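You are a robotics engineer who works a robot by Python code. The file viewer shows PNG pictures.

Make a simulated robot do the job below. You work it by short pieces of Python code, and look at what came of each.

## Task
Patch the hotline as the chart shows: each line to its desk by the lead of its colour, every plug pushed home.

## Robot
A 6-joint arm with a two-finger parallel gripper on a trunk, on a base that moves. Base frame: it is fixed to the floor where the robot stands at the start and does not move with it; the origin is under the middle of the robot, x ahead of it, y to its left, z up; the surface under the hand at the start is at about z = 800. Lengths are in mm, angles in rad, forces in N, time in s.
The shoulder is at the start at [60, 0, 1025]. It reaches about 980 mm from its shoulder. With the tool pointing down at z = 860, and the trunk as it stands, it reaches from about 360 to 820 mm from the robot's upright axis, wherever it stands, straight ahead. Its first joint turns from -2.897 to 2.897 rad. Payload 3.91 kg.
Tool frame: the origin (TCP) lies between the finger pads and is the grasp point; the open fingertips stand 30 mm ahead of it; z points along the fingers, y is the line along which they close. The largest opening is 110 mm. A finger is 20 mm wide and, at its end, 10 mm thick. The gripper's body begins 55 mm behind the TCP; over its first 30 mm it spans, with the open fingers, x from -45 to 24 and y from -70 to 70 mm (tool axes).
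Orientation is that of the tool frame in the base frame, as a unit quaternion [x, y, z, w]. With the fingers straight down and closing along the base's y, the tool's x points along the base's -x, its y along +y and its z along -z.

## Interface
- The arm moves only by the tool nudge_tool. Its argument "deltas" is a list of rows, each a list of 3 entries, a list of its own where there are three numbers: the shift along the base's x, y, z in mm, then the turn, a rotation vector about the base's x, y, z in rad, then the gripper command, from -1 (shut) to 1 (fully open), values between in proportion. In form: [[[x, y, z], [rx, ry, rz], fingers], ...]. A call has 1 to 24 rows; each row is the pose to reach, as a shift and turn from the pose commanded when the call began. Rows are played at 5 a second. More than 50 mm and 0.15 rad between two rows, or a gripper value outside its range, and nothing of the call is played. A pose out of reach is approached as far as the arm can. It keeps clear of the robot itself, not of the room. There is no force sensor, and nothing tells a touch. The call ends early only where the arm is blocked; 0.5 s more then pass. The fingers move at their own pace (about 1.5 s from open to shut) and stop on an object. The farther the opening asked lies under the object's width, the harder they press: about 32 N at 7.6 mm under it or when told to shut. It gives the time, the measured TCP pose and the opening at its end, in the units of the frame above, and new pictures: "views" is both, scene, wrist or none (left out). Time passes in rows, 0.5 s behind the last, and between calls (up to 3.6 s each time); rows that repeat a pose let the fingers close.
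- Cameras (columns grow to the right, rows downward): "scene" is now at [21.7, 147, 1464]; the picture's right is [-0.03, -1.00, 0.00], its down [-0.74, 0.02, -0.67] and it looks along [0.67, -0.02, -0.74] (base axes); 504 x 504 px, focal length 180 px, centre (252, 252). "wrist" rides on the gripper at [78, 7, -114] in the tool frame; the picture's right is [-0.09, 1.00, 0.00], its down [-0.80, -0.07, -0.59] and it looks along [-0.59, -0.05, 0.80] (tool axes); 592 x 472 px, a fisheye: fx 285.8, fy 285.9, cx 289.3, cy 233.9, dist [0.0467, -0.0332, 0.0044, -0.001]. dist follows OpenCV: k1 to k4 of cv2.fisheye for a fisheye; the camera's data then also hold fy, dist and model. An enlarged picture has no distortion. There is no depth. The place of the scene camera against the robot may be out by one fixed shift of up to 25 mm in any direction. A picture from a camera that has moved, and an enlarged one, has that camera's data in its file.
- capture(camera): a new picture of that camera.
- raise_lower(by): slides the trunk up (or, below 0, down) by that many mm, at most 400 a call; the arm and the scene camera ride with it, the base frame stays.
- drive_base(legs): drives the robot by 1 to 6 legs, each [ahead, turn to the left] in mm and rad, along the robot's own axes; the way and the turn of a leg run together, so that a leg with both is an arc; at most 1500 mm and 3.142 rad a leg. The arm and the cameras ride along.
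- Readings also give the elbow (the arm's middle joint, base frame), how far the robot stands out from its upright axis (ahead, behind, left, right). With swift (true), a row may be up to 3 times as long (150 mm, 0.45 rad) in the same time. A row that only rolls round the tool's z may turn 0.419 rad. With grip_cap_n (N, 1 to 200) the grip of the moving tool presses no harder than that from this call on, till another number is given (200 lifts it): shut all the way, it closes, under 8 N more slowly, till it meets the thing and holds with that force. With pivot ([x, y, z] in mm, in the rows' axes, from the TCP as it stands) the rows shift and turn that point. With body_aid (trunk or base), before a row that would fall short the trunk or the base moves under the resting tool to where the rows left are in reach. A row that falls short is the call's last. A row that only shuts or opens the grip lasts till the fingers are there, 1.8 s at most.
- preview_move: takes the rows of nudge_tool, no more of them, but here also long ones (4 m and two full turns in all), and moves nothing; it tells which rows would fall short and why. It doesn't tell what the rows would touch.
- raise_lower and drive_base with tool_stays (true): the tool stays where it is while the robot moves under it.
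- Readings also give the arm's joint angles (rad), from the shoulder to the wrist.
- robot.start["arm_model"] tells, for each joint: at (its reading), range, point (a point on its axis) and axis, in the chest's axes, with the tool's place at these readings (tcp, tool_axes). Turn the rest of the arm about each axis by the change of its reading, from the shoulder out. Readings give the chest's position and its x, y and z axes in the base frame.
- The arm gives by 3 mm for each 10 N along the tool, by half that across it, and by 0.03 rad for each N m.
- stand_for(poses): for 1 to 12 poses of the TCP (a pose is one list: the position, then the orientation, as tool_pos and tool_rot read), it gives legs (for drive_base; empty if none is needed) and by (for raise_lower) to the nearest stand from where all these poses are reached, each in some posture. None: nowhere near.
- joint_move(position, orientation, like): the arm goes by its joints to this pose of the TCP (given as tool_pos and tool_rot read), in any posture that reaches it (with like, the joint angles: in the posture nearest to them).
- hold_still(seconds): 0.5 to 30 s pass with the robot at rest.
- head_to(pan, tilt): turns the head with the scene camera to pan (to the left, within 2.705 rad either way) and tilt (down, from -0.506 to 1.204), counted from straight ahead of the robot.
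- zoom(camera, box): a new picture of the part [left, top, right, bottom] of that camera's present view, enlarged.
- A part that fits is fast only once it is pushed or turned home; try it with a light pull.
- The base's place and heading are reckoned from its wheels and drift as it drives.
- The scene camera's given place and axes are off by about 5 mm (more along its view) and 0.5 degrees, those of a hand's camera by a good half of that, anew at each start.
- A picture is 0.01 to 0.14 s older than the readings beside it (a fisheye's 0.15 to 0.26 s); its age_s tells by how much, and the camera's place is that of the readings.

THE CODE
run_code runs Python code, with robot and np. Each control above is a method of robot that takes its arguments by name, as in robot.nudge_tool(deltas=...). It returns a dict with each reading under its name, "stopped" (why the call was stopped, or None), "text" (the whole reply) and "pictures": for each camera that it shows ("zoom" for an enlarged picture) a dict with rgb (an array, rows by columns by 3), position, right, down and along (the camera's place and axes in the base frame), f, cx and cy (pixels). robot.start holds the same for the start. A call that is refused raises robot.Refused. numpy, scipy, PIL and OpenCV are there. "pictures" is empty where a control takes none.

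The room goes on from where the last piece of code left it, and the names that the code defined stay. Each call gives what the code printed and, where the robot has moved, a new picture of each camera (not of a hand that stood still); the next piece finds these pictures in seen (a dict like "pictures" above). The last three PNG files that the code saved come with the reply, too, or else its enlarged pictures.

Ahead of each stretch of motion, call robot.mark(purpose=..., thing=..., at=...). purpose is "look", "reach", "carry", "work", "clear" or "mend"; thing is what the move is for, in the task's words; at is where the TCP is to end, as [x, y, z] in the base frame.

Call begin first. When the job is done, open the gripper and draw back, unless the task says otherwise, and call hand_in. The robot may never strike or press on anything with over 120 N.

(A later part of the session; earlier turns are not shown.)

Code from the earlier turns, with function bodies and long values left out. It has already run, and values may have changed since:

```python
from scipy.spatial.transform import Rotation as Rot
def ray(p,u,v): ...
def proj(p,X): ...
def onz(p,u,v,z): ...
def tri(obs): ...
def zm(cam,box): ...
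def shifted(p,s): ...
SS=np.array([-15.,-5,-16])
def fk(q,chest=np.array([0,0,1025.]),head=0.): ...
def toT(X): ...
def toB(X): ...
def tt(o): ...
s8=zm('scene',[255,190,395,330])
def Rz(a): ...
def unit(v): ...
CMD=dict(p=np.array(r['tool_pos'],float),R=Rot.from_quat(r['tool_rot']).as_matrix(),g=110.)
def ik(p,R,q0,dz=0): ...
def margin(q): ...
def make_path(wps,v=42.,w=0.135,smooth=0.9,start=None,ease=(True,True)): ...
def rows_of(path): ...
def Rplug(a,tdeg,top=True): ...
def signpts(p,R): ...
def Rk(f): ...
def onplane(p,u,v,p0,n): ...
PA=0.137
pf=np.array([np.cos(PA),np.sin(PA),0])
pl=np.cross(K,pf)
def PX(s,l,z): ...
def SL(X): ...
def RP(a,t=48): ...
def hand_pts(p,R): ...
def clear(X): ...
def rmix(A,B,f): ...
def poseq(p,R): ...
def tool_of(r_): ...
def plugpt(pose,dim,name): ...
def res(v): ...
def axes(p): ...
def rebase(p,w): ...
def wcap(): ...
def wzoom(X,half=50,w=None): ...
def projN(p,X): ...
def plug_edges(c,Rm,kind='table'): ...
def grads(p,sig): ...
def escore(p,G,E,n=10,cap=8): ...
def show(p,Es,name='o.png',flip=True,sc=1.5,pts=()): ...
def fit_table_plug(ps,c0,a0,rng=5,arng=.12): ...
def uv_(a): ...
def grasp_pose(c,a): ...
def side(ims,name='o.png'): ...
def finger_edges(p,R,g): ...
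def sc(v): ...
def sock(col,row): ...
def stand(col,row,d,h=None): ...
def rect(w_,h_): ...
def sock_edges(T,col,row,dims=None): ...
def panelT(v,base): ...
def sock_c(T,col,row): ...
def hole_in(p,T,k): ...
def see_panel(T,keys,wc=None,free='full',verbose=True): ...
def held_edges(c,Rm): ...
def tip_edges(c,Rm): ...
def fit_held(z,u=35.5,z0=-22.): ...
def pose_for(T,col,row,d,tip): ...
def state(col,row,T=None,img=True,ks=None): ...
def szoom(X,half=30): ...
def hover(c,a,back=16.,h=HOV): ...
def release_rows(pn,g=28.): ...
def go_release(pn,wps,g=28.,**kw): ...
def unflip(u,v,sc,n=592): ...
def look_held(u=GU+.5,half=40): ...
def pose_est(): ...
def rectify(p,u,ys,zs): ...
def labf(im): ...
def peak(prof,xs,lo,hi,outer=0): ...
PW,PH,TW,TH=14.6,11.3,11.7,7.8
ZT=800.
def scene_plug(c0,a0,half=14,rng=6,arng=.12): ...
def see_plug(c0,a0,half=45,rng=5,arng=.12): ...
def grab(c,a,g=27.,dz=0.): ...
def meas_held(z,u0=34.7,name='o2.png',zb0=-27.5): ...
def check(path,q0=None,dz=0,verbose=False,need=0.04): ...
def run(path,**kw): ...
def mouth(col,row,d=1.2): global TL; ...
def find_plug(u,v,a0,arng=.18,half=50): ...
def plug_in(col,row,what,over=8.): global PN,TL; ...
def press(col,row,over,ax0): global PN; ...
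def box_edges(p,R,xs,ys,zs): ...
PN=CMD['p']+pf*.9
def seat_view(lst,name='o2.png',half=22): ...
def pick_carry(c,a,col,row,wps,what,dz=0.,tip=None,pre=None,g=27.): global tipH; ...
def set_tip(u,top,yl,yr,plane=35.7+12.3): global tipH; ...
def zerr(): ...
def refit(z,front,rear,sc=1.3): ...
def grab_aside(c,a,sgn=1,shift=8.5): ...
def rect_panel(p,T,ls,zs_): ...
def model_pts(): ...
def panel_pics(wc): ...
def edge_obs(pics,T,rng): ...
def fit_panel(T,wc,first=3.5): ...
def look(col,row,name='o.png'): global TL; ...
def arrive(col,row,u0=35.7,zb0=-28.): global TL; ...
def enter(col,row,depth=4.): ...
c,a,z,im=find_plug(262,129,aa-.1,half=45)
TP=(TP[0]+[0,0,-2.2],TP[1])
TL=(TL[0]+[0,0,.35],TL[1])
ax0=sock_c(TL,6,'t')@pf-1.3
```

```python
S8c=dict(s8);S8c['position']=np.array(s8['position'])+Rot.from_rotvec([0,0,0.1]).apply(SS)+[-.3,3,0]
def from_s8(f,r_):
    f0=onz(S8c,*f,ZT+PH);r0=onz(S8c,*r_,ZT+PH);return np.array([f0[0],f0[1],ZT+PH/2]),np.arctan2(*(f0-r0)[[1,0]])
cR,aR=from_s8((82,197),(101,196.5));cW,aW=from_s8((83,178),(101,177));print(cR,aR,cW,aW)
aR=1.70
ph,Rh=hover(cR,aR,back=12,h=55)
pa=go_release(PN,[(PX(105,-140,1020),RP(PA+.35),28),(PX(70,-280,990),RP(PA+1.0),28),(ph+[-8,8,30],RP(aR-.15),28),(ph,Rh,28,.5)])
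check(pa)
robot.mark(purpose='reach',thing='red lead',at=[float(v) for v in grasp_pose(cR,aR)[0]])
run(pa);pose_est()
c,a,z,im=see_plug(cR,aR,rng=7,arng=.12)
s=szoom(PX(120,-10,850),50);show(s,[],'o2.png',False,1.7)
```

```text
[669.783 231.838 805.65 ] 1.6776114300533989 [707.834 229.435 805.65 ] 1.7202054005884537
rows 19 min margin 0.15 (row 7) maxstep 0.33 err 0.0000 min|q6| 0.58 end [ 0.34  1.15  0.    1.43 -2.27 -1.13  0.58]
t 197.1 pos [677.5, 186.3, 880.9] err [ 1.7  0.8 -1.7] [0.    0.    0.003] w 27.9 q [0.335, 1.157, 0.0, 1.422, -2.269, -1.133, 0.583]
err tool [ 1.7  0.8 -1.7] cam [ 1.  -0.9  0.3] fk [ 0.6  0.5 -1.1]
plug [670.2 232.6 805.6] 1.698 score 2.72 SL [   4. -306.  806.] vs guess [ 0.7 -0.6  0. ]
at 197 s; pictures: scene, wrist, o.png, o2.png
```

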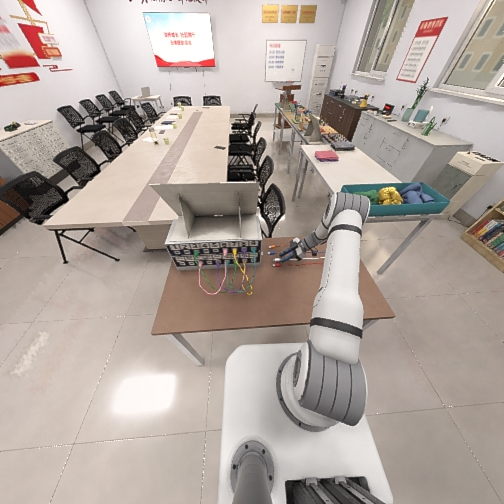

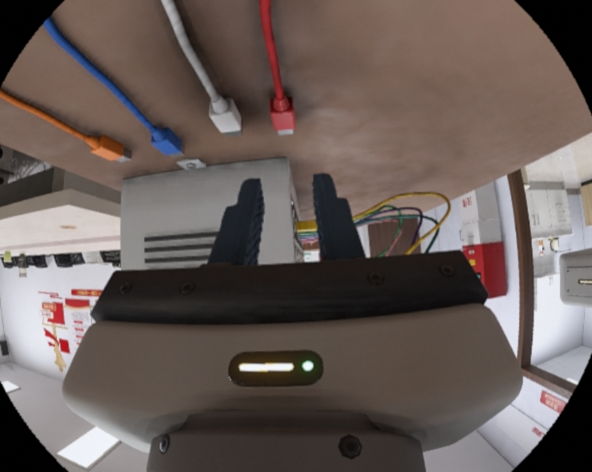

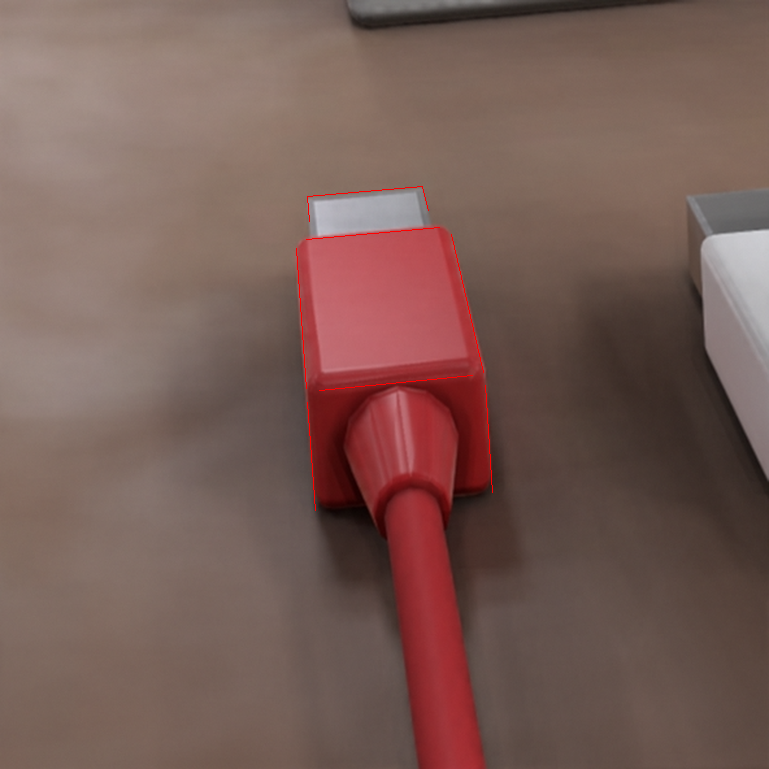

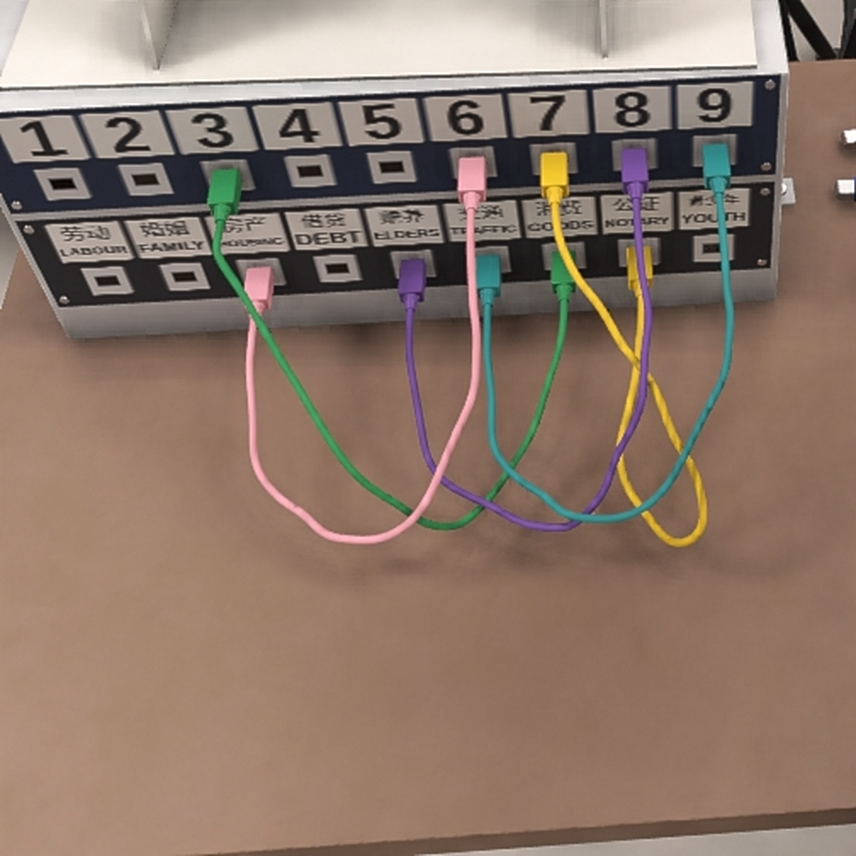

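```python
z=pick_carry(c+.5*uv_(a),a,4,'b',lambda pg,R_,ps:[(pg+[-18,0,36],R_,0,.6),(PX(240,-325,868),RP(PA+1.7),0),(PX(292,-210,862),RP(PA+1.7),0),(PX(300,-40,868),RP(PA+1.6),0),(PX(308,90,885),RP(PA+1.45),0),(PX(300,175,915),RP(PA+1.15),0),(PX(180,85,990),RP(PA+.35),0),(ps-pf*20-pl*14+[0,0,85],RP(PA),0),(ps-pf*7-pl*12+[0,0,10],RP(PA),0,.7),(ps-pf*3,RP(PA),0,.3),(ps,RP(PA),0,.1)],'red lead',dz=.3,tip=np.array([49,-.4,-23.]))
```

```text
rows 36 min margin 0.14 (row 14) maxstep 0.19 err 0.0000 min|q6| 0.62 end [-0.78  1.01  0.    1.85  0.97 -0.65 -0.31]
t 198.9 pos [676.2, 196.8, 827.4] err [ 1.6 -1.9 -0.5] [-0.002  0.001 -0.   ] w 13.9 q [0.318, 1.269, 0.0, 1.36, -2.238, -1.094, 0.548]
t 203.0 pos [319.3, 579.0, 888.2] err [ 1.8 -0.6  1.1] [-0.007  0.001  0.001] w 13.8 q [-0.763, 0.918, 0.0, 2.354, -0.637, -0.935, -0.105]
t 206.8 pos [571.5, 579.2, 882.7] err [ 0.7 -1.8  0.2] [0.001 0.004 0.002] w 13.8 q [-0.775, 1.011, 0.0, 1.854, 0.967, -0.649, -0.305]
edges 117 / 125 rms 0.13 hole in hand [ 57.68   0.2  -23.76] rot [ 0.003  0.01  -0.   ]
held: edges 7.36 -7.28 width 14.64 -> u 38.8; bottom -27.08
at 207 s; pictures: scene, wrist, o.png
```

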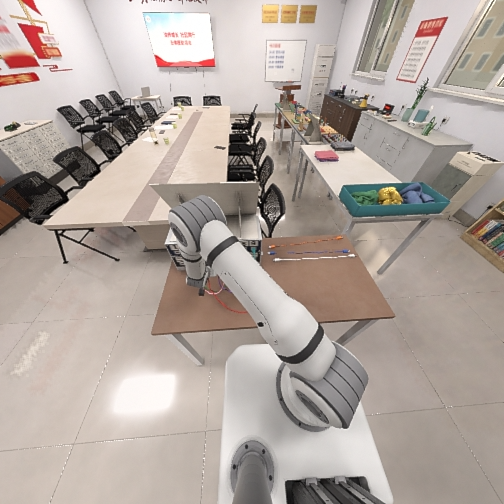

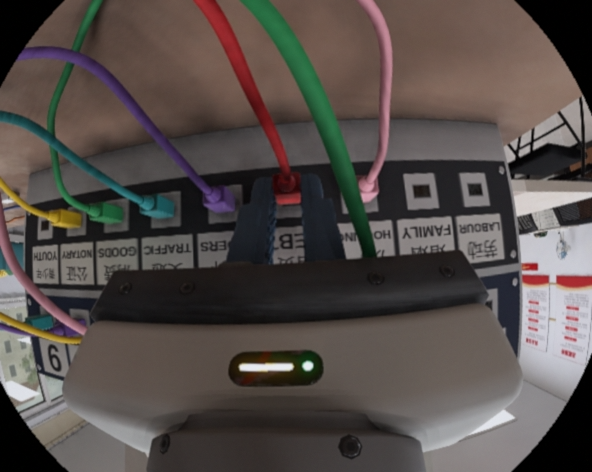

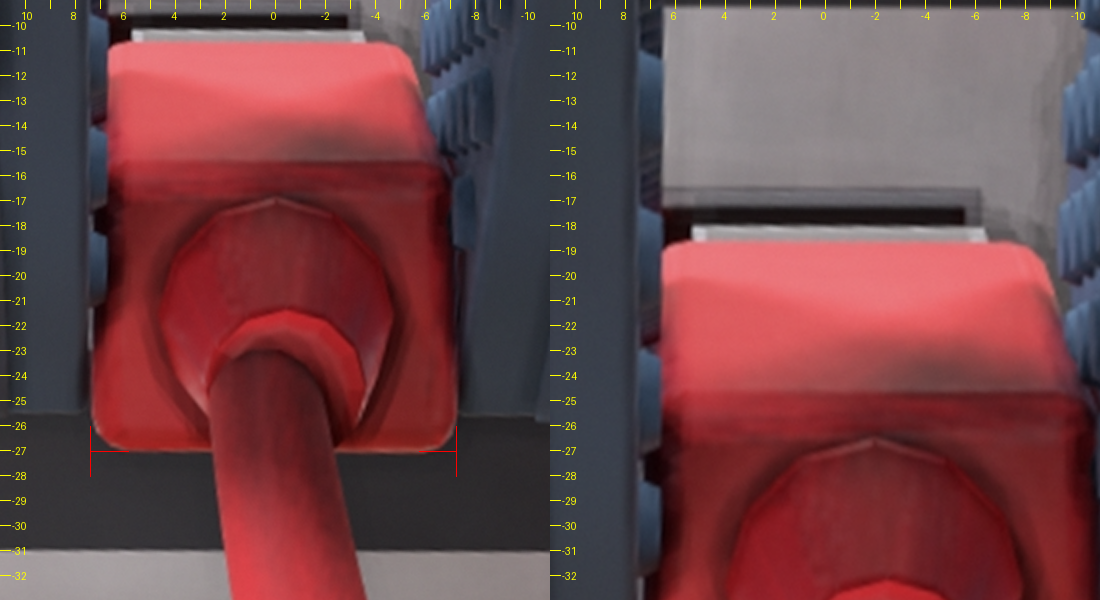

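```python
set_tip(38.7,-18.05,5.3,-6.45)
TL=(TL[0]+[0,0,.3],TL[1])
e=plug_in(4,'b','red plug into DEBT')
```

```text
tipH [ 51.     -0.654 -22.466]
t 208.2 pos [579.4, 581.1, 881.3] err [-2.4 -2.3 -0.3] [-0.001  0.006 -0.004] w 13.8 q [-0.763, 1.021, 0.0, 1.822, 0.984, -0.634, -0.337]
edges 114 / 124 rms 0.13 tip->hole [-3.91 -0.26  0.  ]
t 210.0 pos [588.3, 582.0, 881.5] err [ 0.8 -1.9 -0.1] [ 0.001  0.    -0.005] w 13.8 q [-0.754, 1.028, 0.0, 1.803, 0.984, -0.63, -0.349]
edges 117 / 124 rms 0.13 tip->hole [-12.65  -0.07   0.01]
arm pulls by 2.3 mm
at 210 s; pictures: scene, wrist, o.png
```

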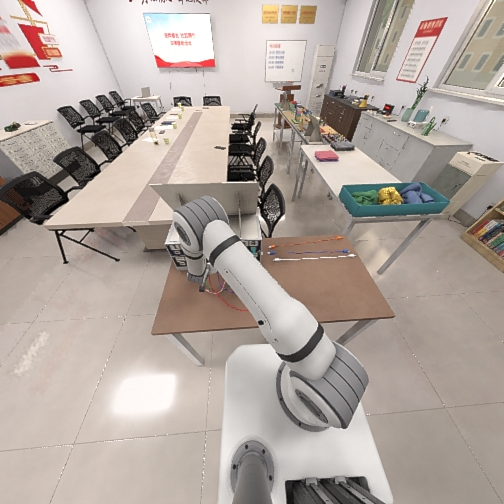

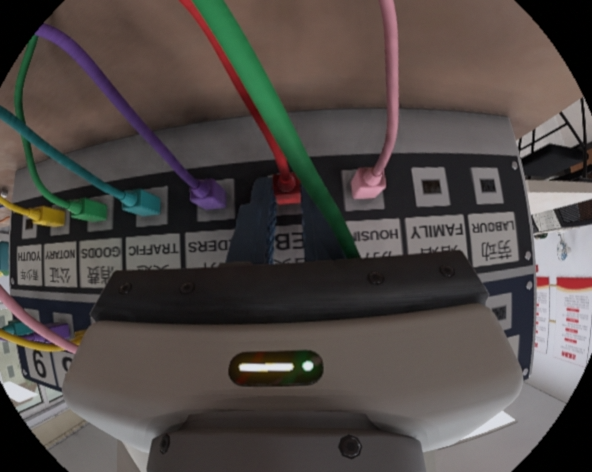

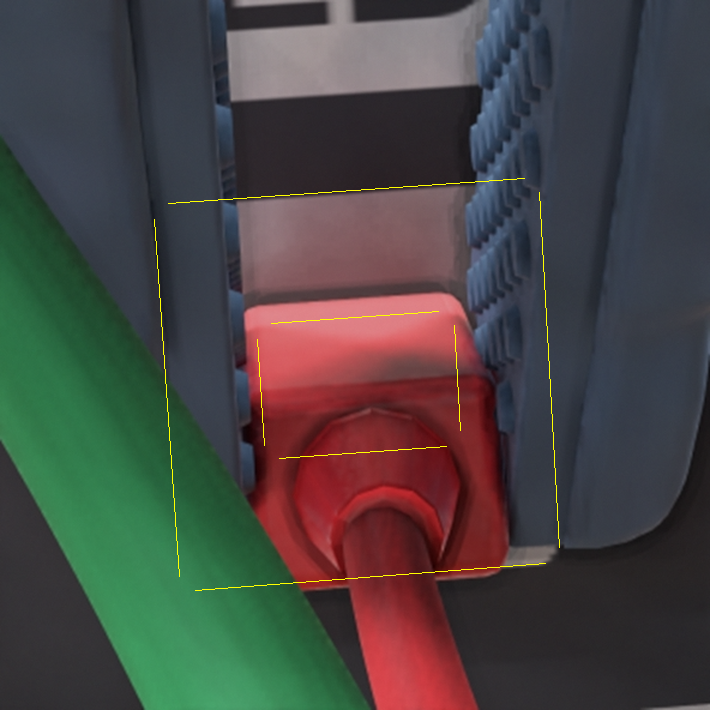

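```python
s=szoom(PX(220,-70,800),45)
```

```text
at 210 s; pictures: 1104_zoom.png
```

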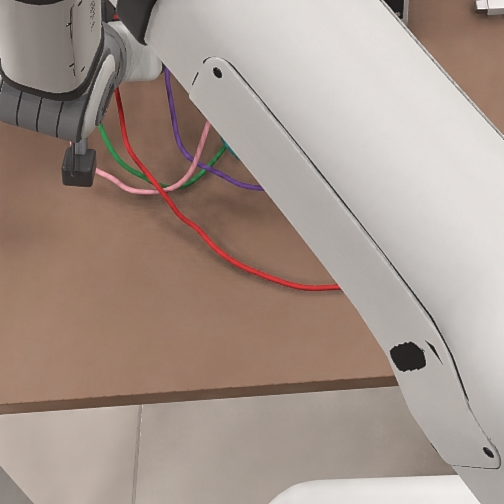

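```python
print([SL(onz(s,u,v,803)).round(0) for u,v in [(240,265),(300,287),(340,287)]])
def go_release_up(pn,wps,g=27.,side=0.):
    R0=CMD['R'].copy()
    return release_rows(pn,g)+make_path([(pn-pf*12+pl*side+[0,0,34],R0,g,.55)]+wps,start=(pn,R0,g))
cE=PX(250,-232,ZT+PH/2);aa=PA-np.pi/2+.1
ph,Rh=hover(cE,aa,back=14,h=62)
pa=go_release_up(PN,[(PX(75,35,995),RP(PA),28),(PX(190,-20,1005),RP(PA-.7),28),(PX(255,-140,955),RP(aa+.15),28),(ph,Rh,28,.6)],side=-3)
check(pa)
robot.mark(purpose='reach',thing='free end of the red lead',at=[float(v) for v in grasp_pose(cE,aa)[0]])
run(pa);pose_est()
```

```text
[array([232., -59., 803.]), array([ 255., -110.,  803.]), array([ 257., -143.,  803.])]
rows 21 min margin 0.36 (row 16) maxstep 0.16 err 0.0000 min|q6| 0.61 end [-0.73  0.93  0.    2.18  2.19 -0.86 -0.04]
t 215.0 pos [406.0, 319.5, 889.4] err [ 1.   0.3 -0.2] [ 0.003  0.001 -0.002] w 26.6 q [-0.726, 0.927, 0.0, 2.176, 2.187, -0.859, -0.04]
err tool [ 1.   0.3 -0.2] cam [ 0.  -2.6  0.2] fk [ 1.   0.3 -0. ]
at 215 s; pictures: scene, wrist
```

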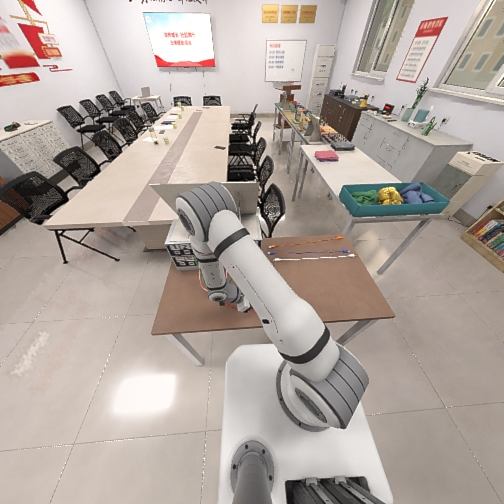

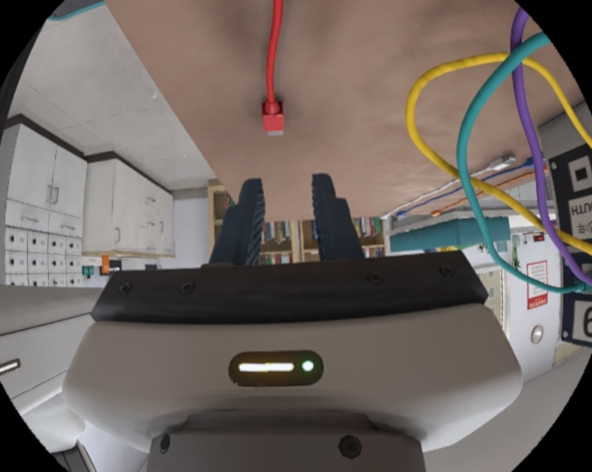

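```python
c,a,z,im=find_plug(274,129,aa-.02,half=45)
```

```text
plug [410.7 256.8 805.6] -1.392 score 2.87 SL [ 258. -246.  806.] vs guess [3.7 0.3 0. ]
at 215 s; pictures: o.png
```

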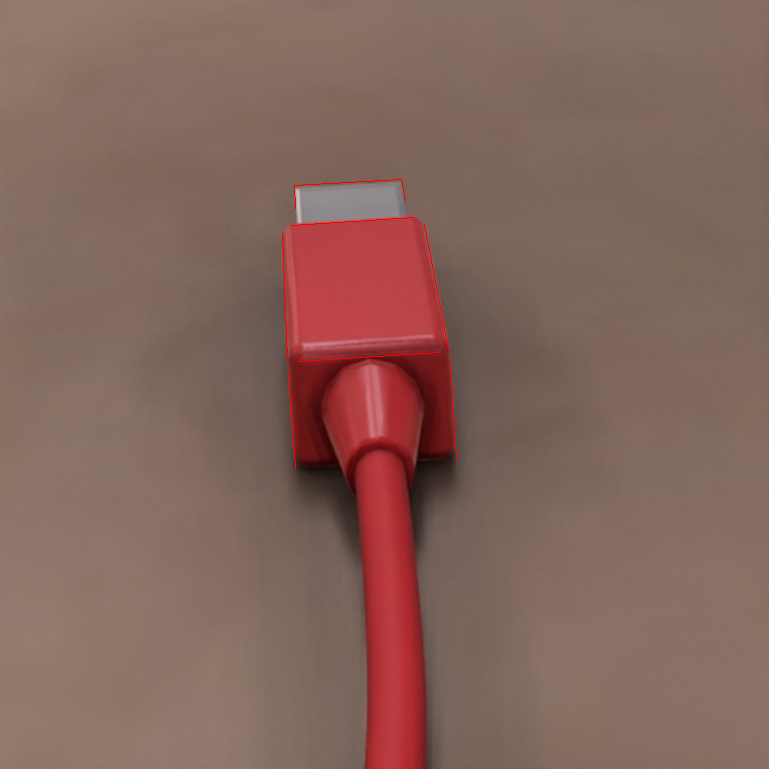

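```python
z=pick_carry(c+2*uv_(a),a,1,'t',lambda pg,R_,ps:[(pg+[-2,3,55],R_,0,.6),(PX(245,-130,985),RP(PA-1.1),0),(PX(200,50,1015),RP(PA-.4),0),(PX(135,175,995),RP(PA-.05),0),(ps-pf*28+[0,0,1],RP(PA),0),(ps,RP(PA),0,.35)],'free end of the red lead')
seat_view([(4,'b'),(6,'t'),(3,'t')])
```

```text
rows 21 min margin 0.30 (row 6) maxstep 0.16 err 0.0000 min|q6| 0.63 end [-0.95  0.96  0.    1.53  1.64 -0.63 -0.94]
t 217.0 pos [405.3, 288.5, 828.2] err [ 0.4 -0.5  0.6] [0.003 0.001 0.   ] w 13.9 q [-0.66, 1.091, 0.0, 2.133, 2.086, -0.794, 0.096]
t 221.4 pos [552.5, 719.7, 971.0] err [ 0.  -1.6 -1.2] [ 0.002  0.007 -0.   ] w 13.9 q [-0.949, 0.963, 0.0, 1.534, 1.644, -0.625, -0.941]
edges 238 / 251 rms 0.13 hole in hand [ 56.79  -2.17 -21.18] rot [0.004 0.    0.001]
held: edges 7.28 -7.36 width 14.64 -> u 38.8; bottom -29.28
at 221 s; pictures: scene, wrist, o.png, o2.png
```

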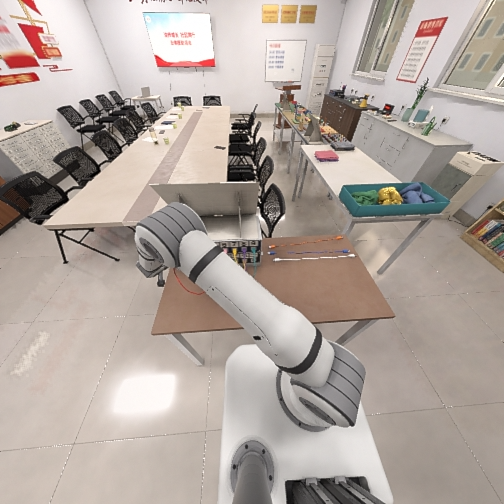

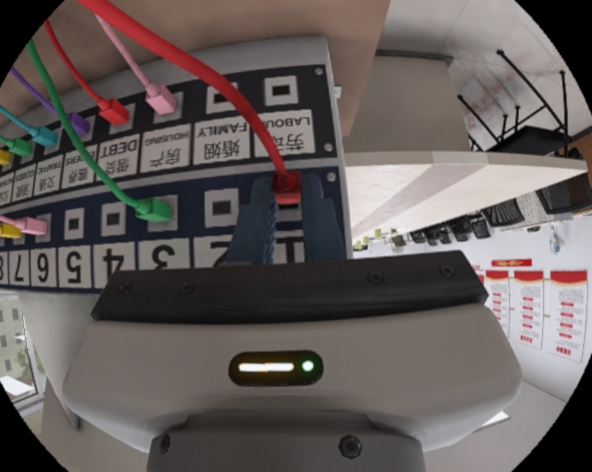

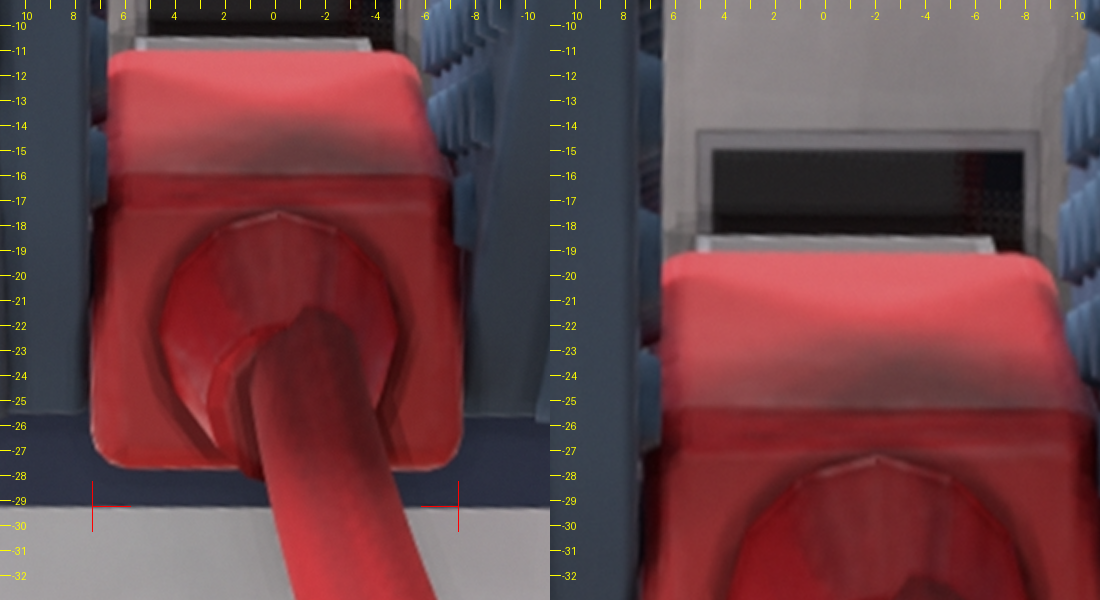

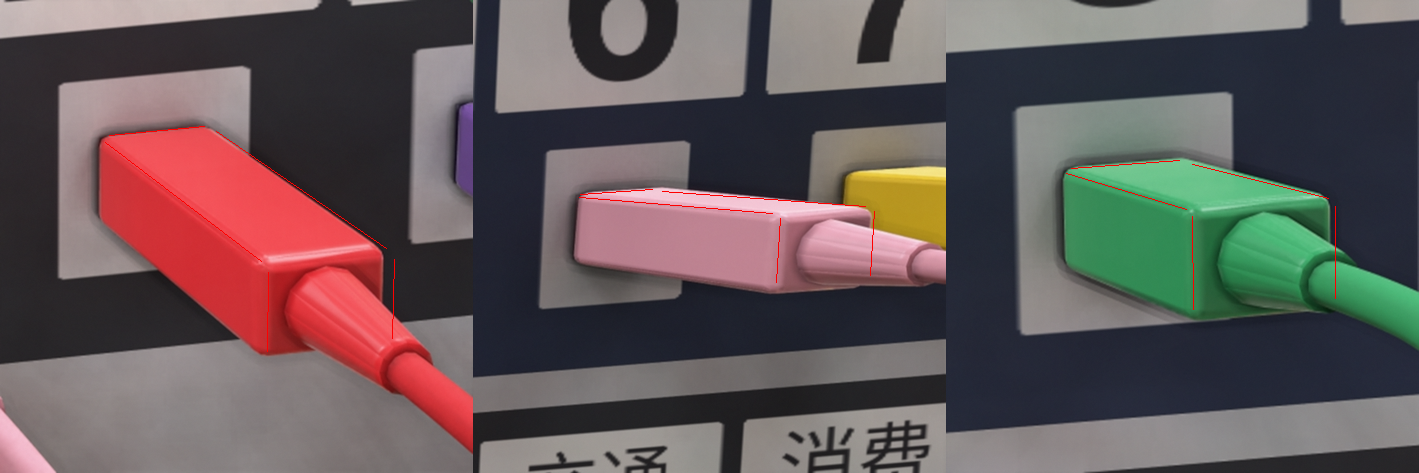

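```python
set_tip(36.6,-18.45,5.15,-6.8)
e=plug_in(1,'t','red plug into line 1')
```

```text
tipH [ 48.9    -0.815 -22.437]
t 222.8 pos [564.6, 721.1, 971.9] err [-0.3 -0.6 -1.6] [-0.001  0.008  0.001] w 13.9 q [-0.932, 0.974, 0.0, 1.504, 1.662, -0.618, -0.979]
edges 221 / 230 rms 0.15 tip->hole [-5.61 -0.04 -0.66]
t 225.2 pos [572.0, 722.2, 971.4] err [ 1.3 -0.3 -1.4] [ 0.003 -0.001  0.   ] w 13.8 q [-0.925, 0.983, 0.0, 1.489, 1.651, -0.618, -0.979]
edges 207 / 216 rms 0.15 tip->hole [-13.02   0.08  -0.51]
arm pulls by 2.7 mm
at 225 s; pictures: scene, wrist, o.png
```

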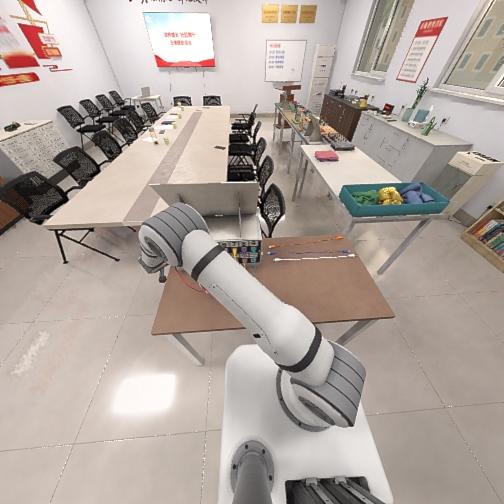

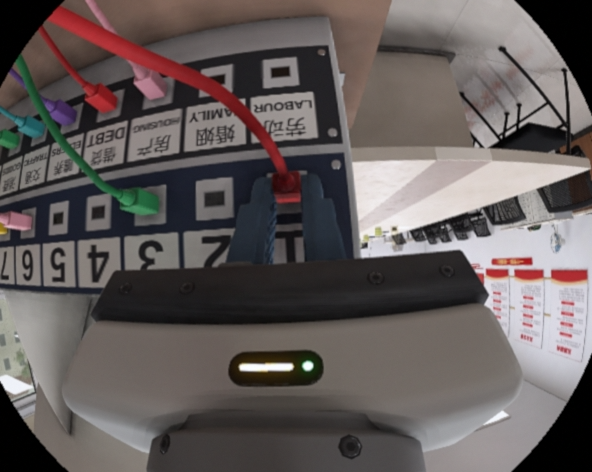

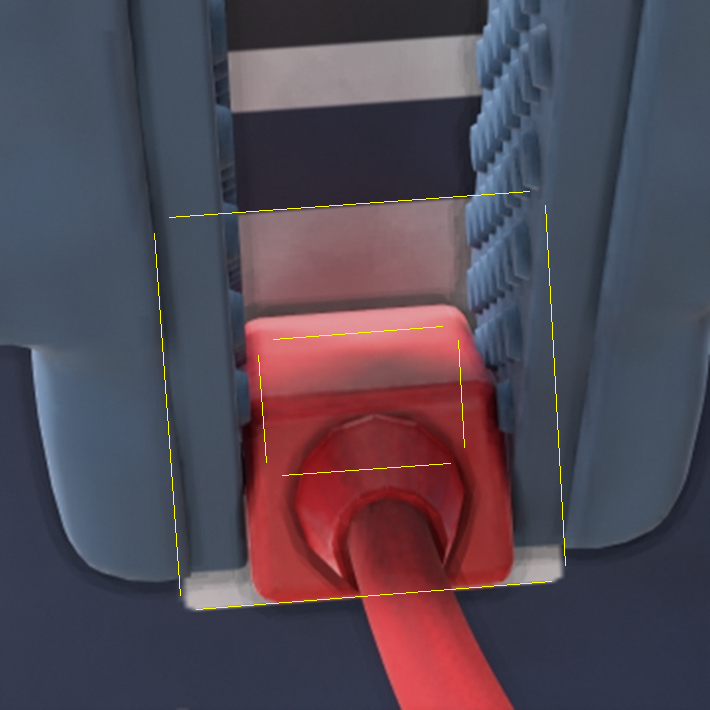

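```python
aW=1.73
ph,Rh=hover(cW,aW,back=12,h=55)
pa=go_release(PN,[(PX(120,110,1020),RP(PA+.05),28),(PX(115,-140,1025),RP(PA+.4),28),(PX(60,-290,995),RP(PA+1.0),28),(ph+[-12,6,30],RP(aW-.15),28),(ph,Rh,28,.5)])
check(pa)
robot.mark(purpose='reach',thing='white lead',at=[float(v) for v in grasp_pose(cW,aW)[0]])
run(pa);pose_est()
c,a,z,im=see_plug(cW,aW,rng=6,arng=.12)
s=szoom(PX(120,20,850),52);show(s,[],'o2.png',False,1.7)
```

```text
rows 25 min margin 0.12 (row 12) maxstep 0.33 err 0.0000 min|q6| 0.57 end [ 0.32  1.23  0.    1.22 -2.32 -1.22  0.67]
t 229.1 pos [530.3, 437.6, 1023.9] err [1.3 1.3 0.1] [-0.    -0.     0.002] w 27.9 q [-0.482, 0.52, 0.0, 2.403, 0.152, -0.62, -0.044]
t 232.1 pos [716.3, 184.2, 882.0] err [ 1.1  0.9 -0.6] [-0.004 -0.001 -0.   ] w 27.9 q [0.321, 1.232, 0.0, 1.223, -2.318, -1.218, 0.677]
err tool [ 1.1  0.9 -0.6] cam [ 0.6 -0.5  0.4] fk [0.9 0.6 0.1]
plug [708.3 227.7 805.6] 1.71 score 3.51 SL [ -33. -316.  806.] vs guess [-1.8 -0.2  0. ]
at 232 s; pictures: scene, wrist, o.png, o2.png
```

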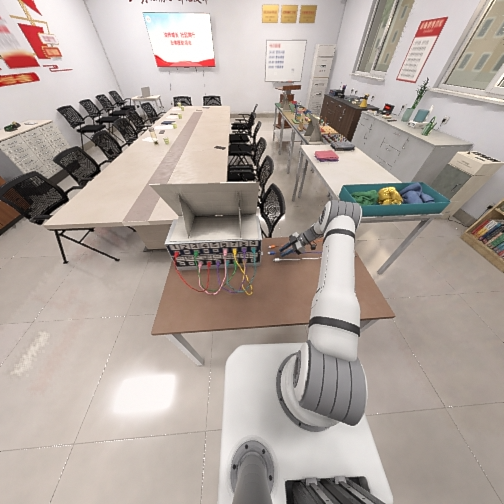

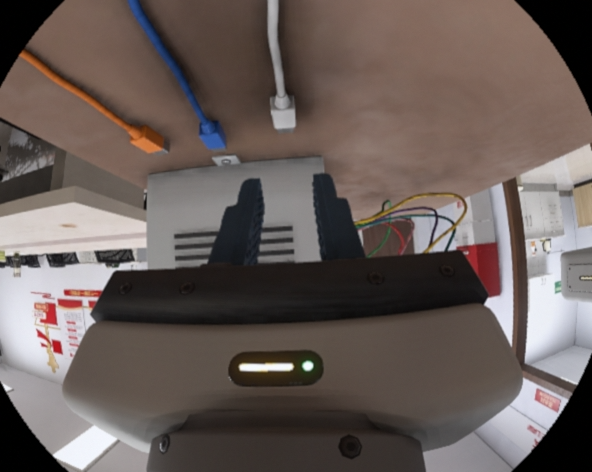

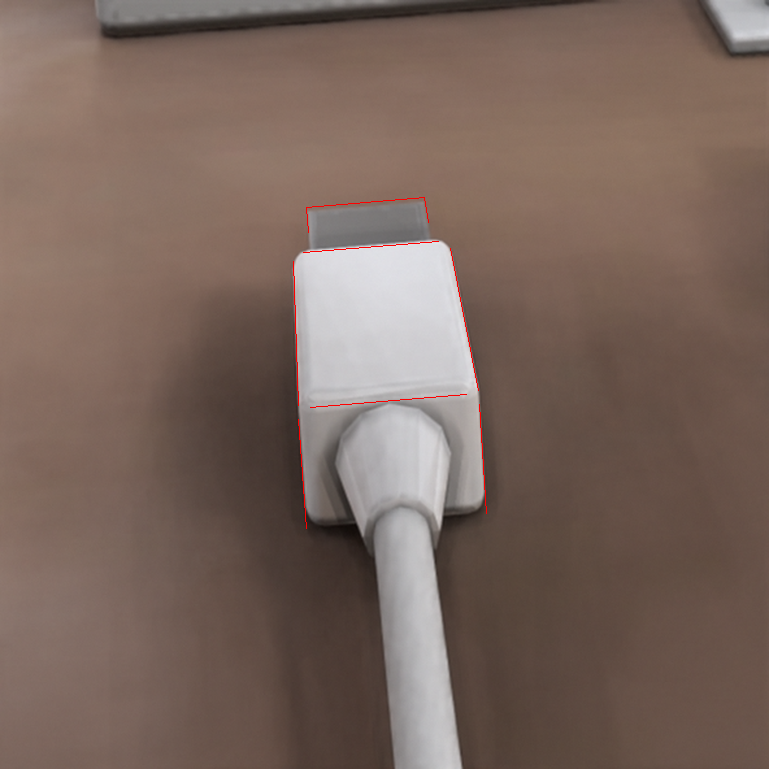

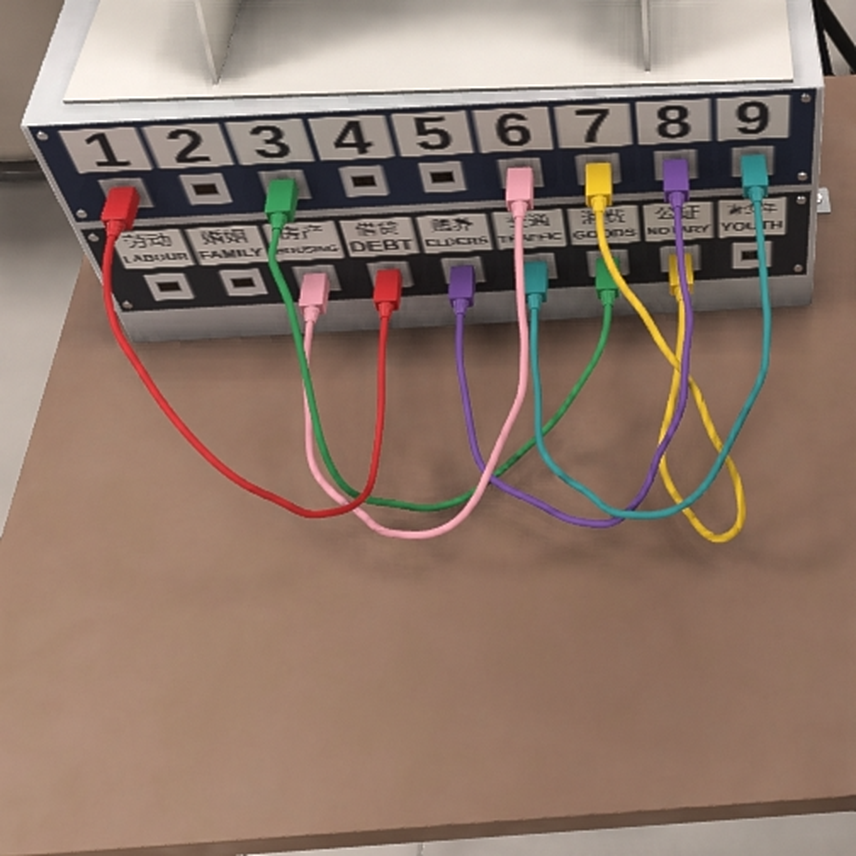

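```python
z=pick_carry(c+1.*uv_(a),a,1,'b',lambda pg,R_,ps:[(pg+[-18,-2,36],R_,0,.6),(PX(240,-335,868),RP(PA+1.7),0),(PX(292,-215,862),RP(PA+1.7),0),(PX(300,-40,866),RP(PA+1.62),0),(PX(305,140,876),RP(PA+1.5),0),(PX(295,305,900),RP(PA+1.2),0),(PX(185,265,905),RP(PA+.4),0),(ps-pf*45+pl*36+[0,0,8],RP(PA),0),(ps-pf*8+pl*26,RP(PA),0,.6),(ps-pf*4,RP(PA),0,.35),(ps,RP(PA),0,.1)],'white lead',dz=0,tip=np.array([49.5,-.4,-22.5]))
```

```text
rows 40 min margin 0.14 (row 15) maxstep 0.21 err 0.0000 min|q6| 0.52 end [-0.95  1.14  0.    1.46  1.5  -0.63 -0.76]
t 234.8 pos [714.1, 194.6, 827.4] err [ 1.1  0.3 -0.2] [-0.002 -0.001  0.002] w 13.8 q [0.309, 1.337, 0.0, 1.176, -2.281, -1.169, 0.644]
t 239.3 pos [314.4, 618.1, 876.3] err [0.  1.  0.6] [-0.002  0.002  0.003] w 13.8 q [-0.813, 0.955, 0.0, 2.243, -0.702, -0.876, -0.045]
t 243.7 pos [551.9, 720.4, 881.6] err [ 0.9 -0.8 -0.4] [-0.002  0.005  0.005] w 13.8 q [-0.951, 1.14, 0.0, 1.463, 1.499, -0.627, -0.768]
edges 62 / 65 rms 0.12 hole in hand [ 55.13  -1.5  -21.78] rot [0.007 0.007 0.   ]
held: edges 7.32 -7.16 width 14.48 -> u 40.4; bottom -26.64
at 244 s; pictures: scene, wrist, o.png
```

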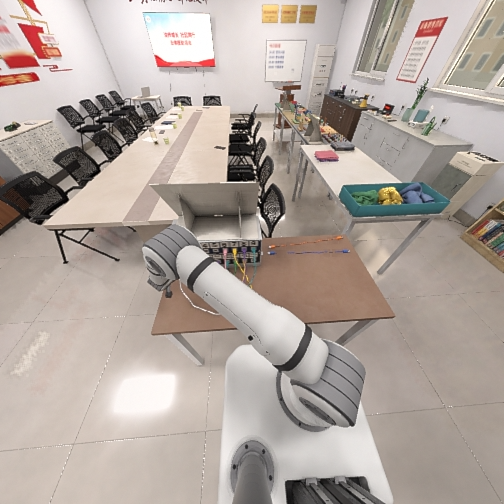

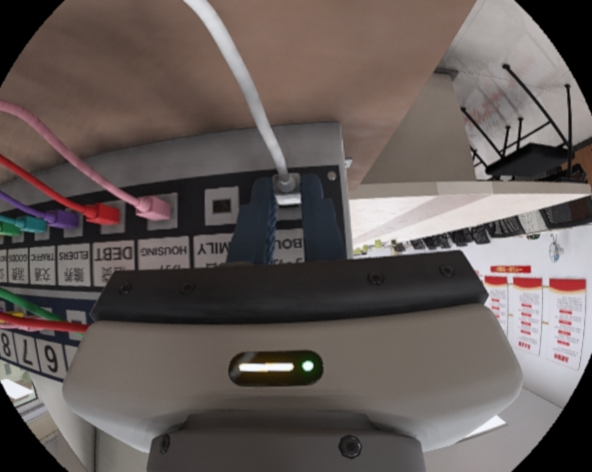

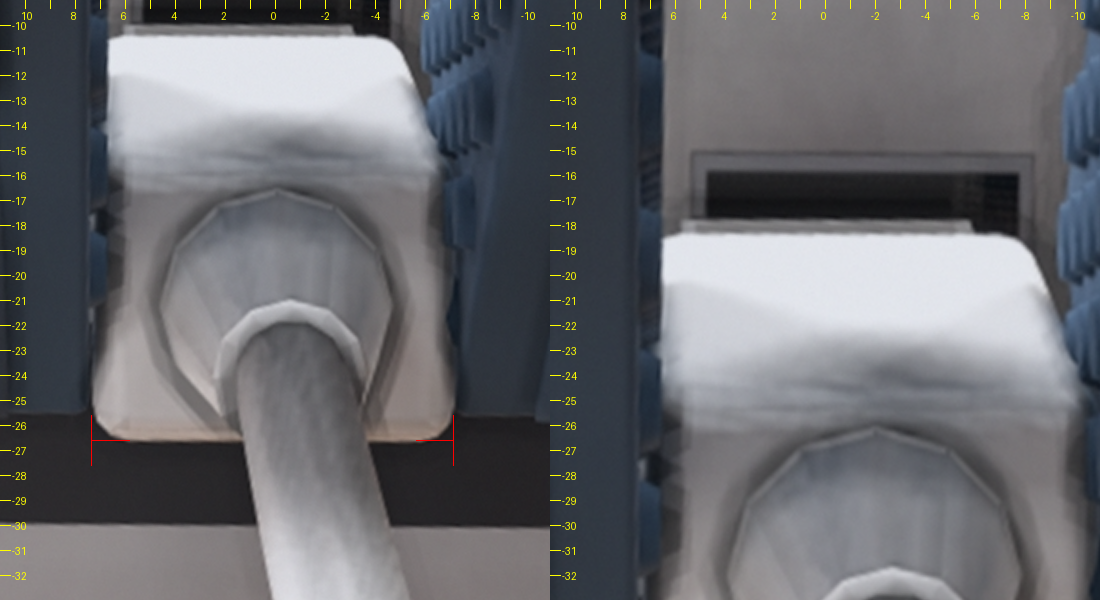

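```python
set_tip(40.2,-17.85,5.7,-5.9)
TL=(TL[0]+pl*.2,TL[1])
e=plug_in(1,'b','white plug into LABOUR')
```

```text
tipH [ 52.5    -0.231 -22.568]
t 245.1 pos [557.5, 720.0, 881.7] err [-0.7 -1.2 -1.1] [-0.004  0.01  -0.001] w 13.8 q [-0.941, 1.143, 0.0, 1.447, 1.515, -0.62, -0.792]
edges 64 / 67 rms 0.12 tip->hole [-2.13 -0.14 -0.52]
t 247.2 pos [567.6, 722.1, 880.5] err [ 3.7  0.3 -1.8] [-0.001 -0.003 -0.002] w 13.8 q [-0.932, 1.157, 0.0, 1.424, 1.504, -0.625, -0.794]
edges 70 / 71 rms 0.14 tip->hole [-13.14  -0.19  -0.24]
arm pulls by 2.8 mm
at 247 s; pictures: scene, wrist, o.png
```

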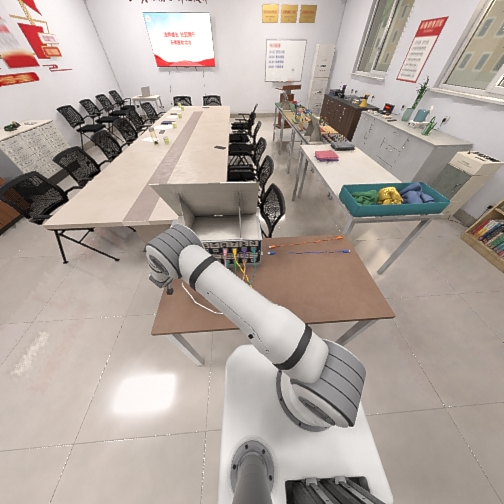

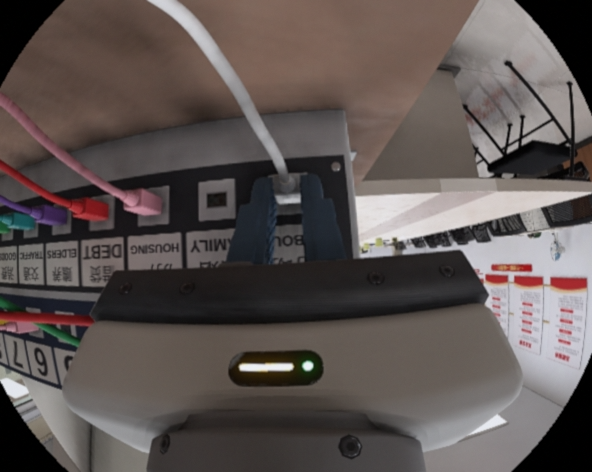

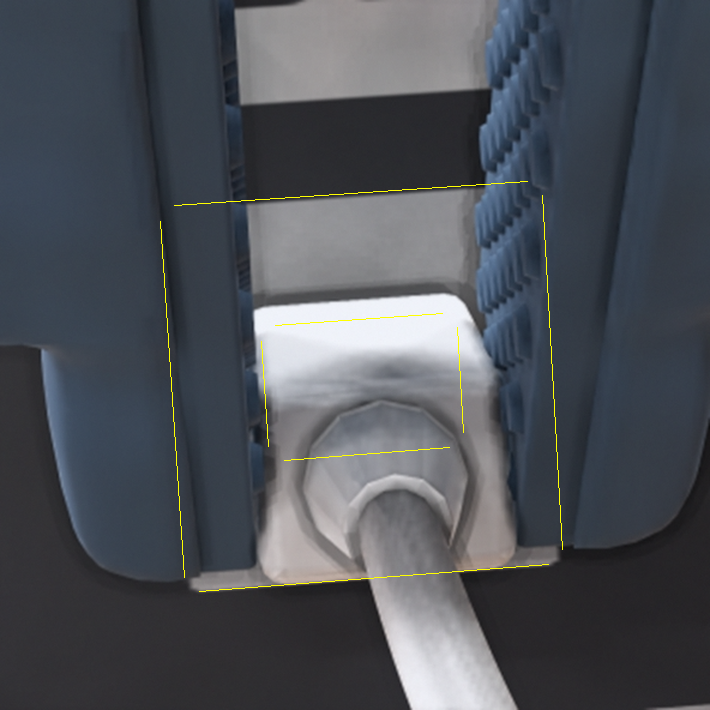

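```python
s=szoom(PX(240,30,800),50)
```

```text
at 247 s; pictures: 1179_zoom.png
```

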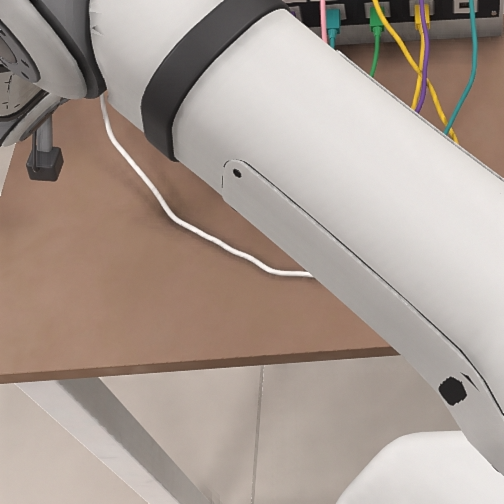

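```python
print([SL(onz(s,u,v,803)).round(0) for u,v in [(175,218),(270,271),(312,274)]])
cE=PX(275,-108,ZT+PH/2);aa=PA-np.pi/2-.03
ph,Rh=hover(cE,aa,back=14,h=58)
pa=go_release(PN,[(PX(160,205,925),RP(PA-.05),28),(PX(262,95,935),RP(PA-1.1),28),(ph+[0,14,12],RP(aa+.1),28),(ph,Rh,28,.5)])
check(pa)
robot.mark(purpose='reach',thing='free end of the white lead',at=[float(v) for v in grasp_pose(cE,aa)[0]])
run(pa);pose_est()
```

```text
[array([200., 110., 803.]), array([258.,  16., 803.]), array([264., -23., 803.])]
rows 21 min margin 0.27 (row 20) maxstep 0.12 err 0.0000 min|q6| 0.62 end [-0.93  0.99  0.    1.9   2.59 -1.04 -0.17]
t 252.0 pos [370.7, 440.0, 885.3] err [ 1.2  0.3 -0.3] [ 0.004 -0.002  0.007] w 27.8 q [-0.927, 0.995, 0.0, 1.897, 2.592, -1.044, -0.173]
err tool [ 1.2  0.3 -0.3] cam [ 0.3 -2.8  0.2] fk [ 0.2  0.5 -0.7]
at 252 s; pictures: scene, wrist
```

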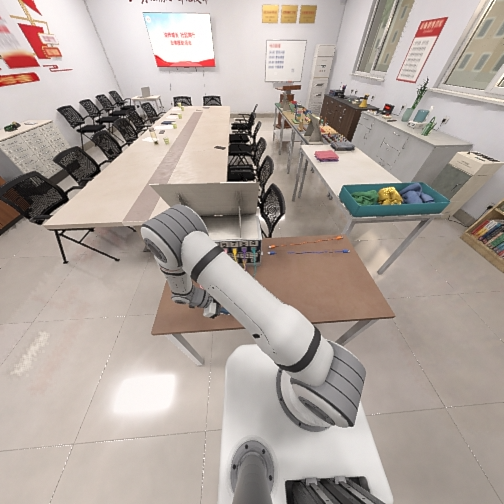

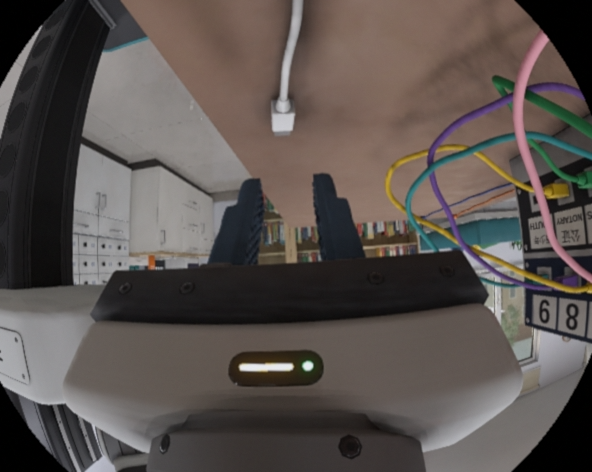

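```python
c,a,z,im=find_plug(283,131,aa-.03,half=45)
im.save('o3.png')
assert abs(a-aa)<.25
z=pick_carry(c+2.5*uv_(a),a,2,'t',lambda pg,R_,ps:[(pg+[0,3,55],R_,0,.6),(PX(245,30,985),RP(PA-1.1),0),(PX(165,150,1005),RP(PA-.3),0),(ps-pf*30+[0,0,2],RP(PA),0),(ps,RP(PA),0,.35)],'free end of the white lead')
seat_view([(1,'b'),(1,'t'),(4,'b')])
```

```text
plug [372.8 384.3 805.6] -1.563 score 3.01 SL [ 278. -115.  806.] vs guess [ 0.4 -0.2  0. ]
rows 20 min margin 0.25 (row 2) maxstep 0.16 err 0.0000 min|q6| 0.60 end [-0.9   0.9   0.    1.68  1.48 -0.6  -0.79]
t 254.2 pos [370.9, 414.1, 828.1] err [-1.6 -2.4  0.5] [ 0.007  0.001 -0.002] w 14.0 q [-0.869, 1.122, 0.0, 1.861, 2.602, -0.965, -0.112]
t 258.5 pos [559.3, 675.5, 971.5] err [ 0.4  0.9 -0.7] [-0.001  0.004 -0.002] w 14.0 q [-0.901, 0.906, 0.0, 1.672, 1.491, -0.6, -0.805]
edges 262 / 280 rms 0.14 hole in hand [ 55.44  -2.55 -22.26] rot [0.007 0.001 0.001]
held: edges 7.48 -7.92 width 15.40 -> u 31.5; bottom -29.52
at 259 s; pictures: scene, wrist, o3.png, o.png, o2.png
```

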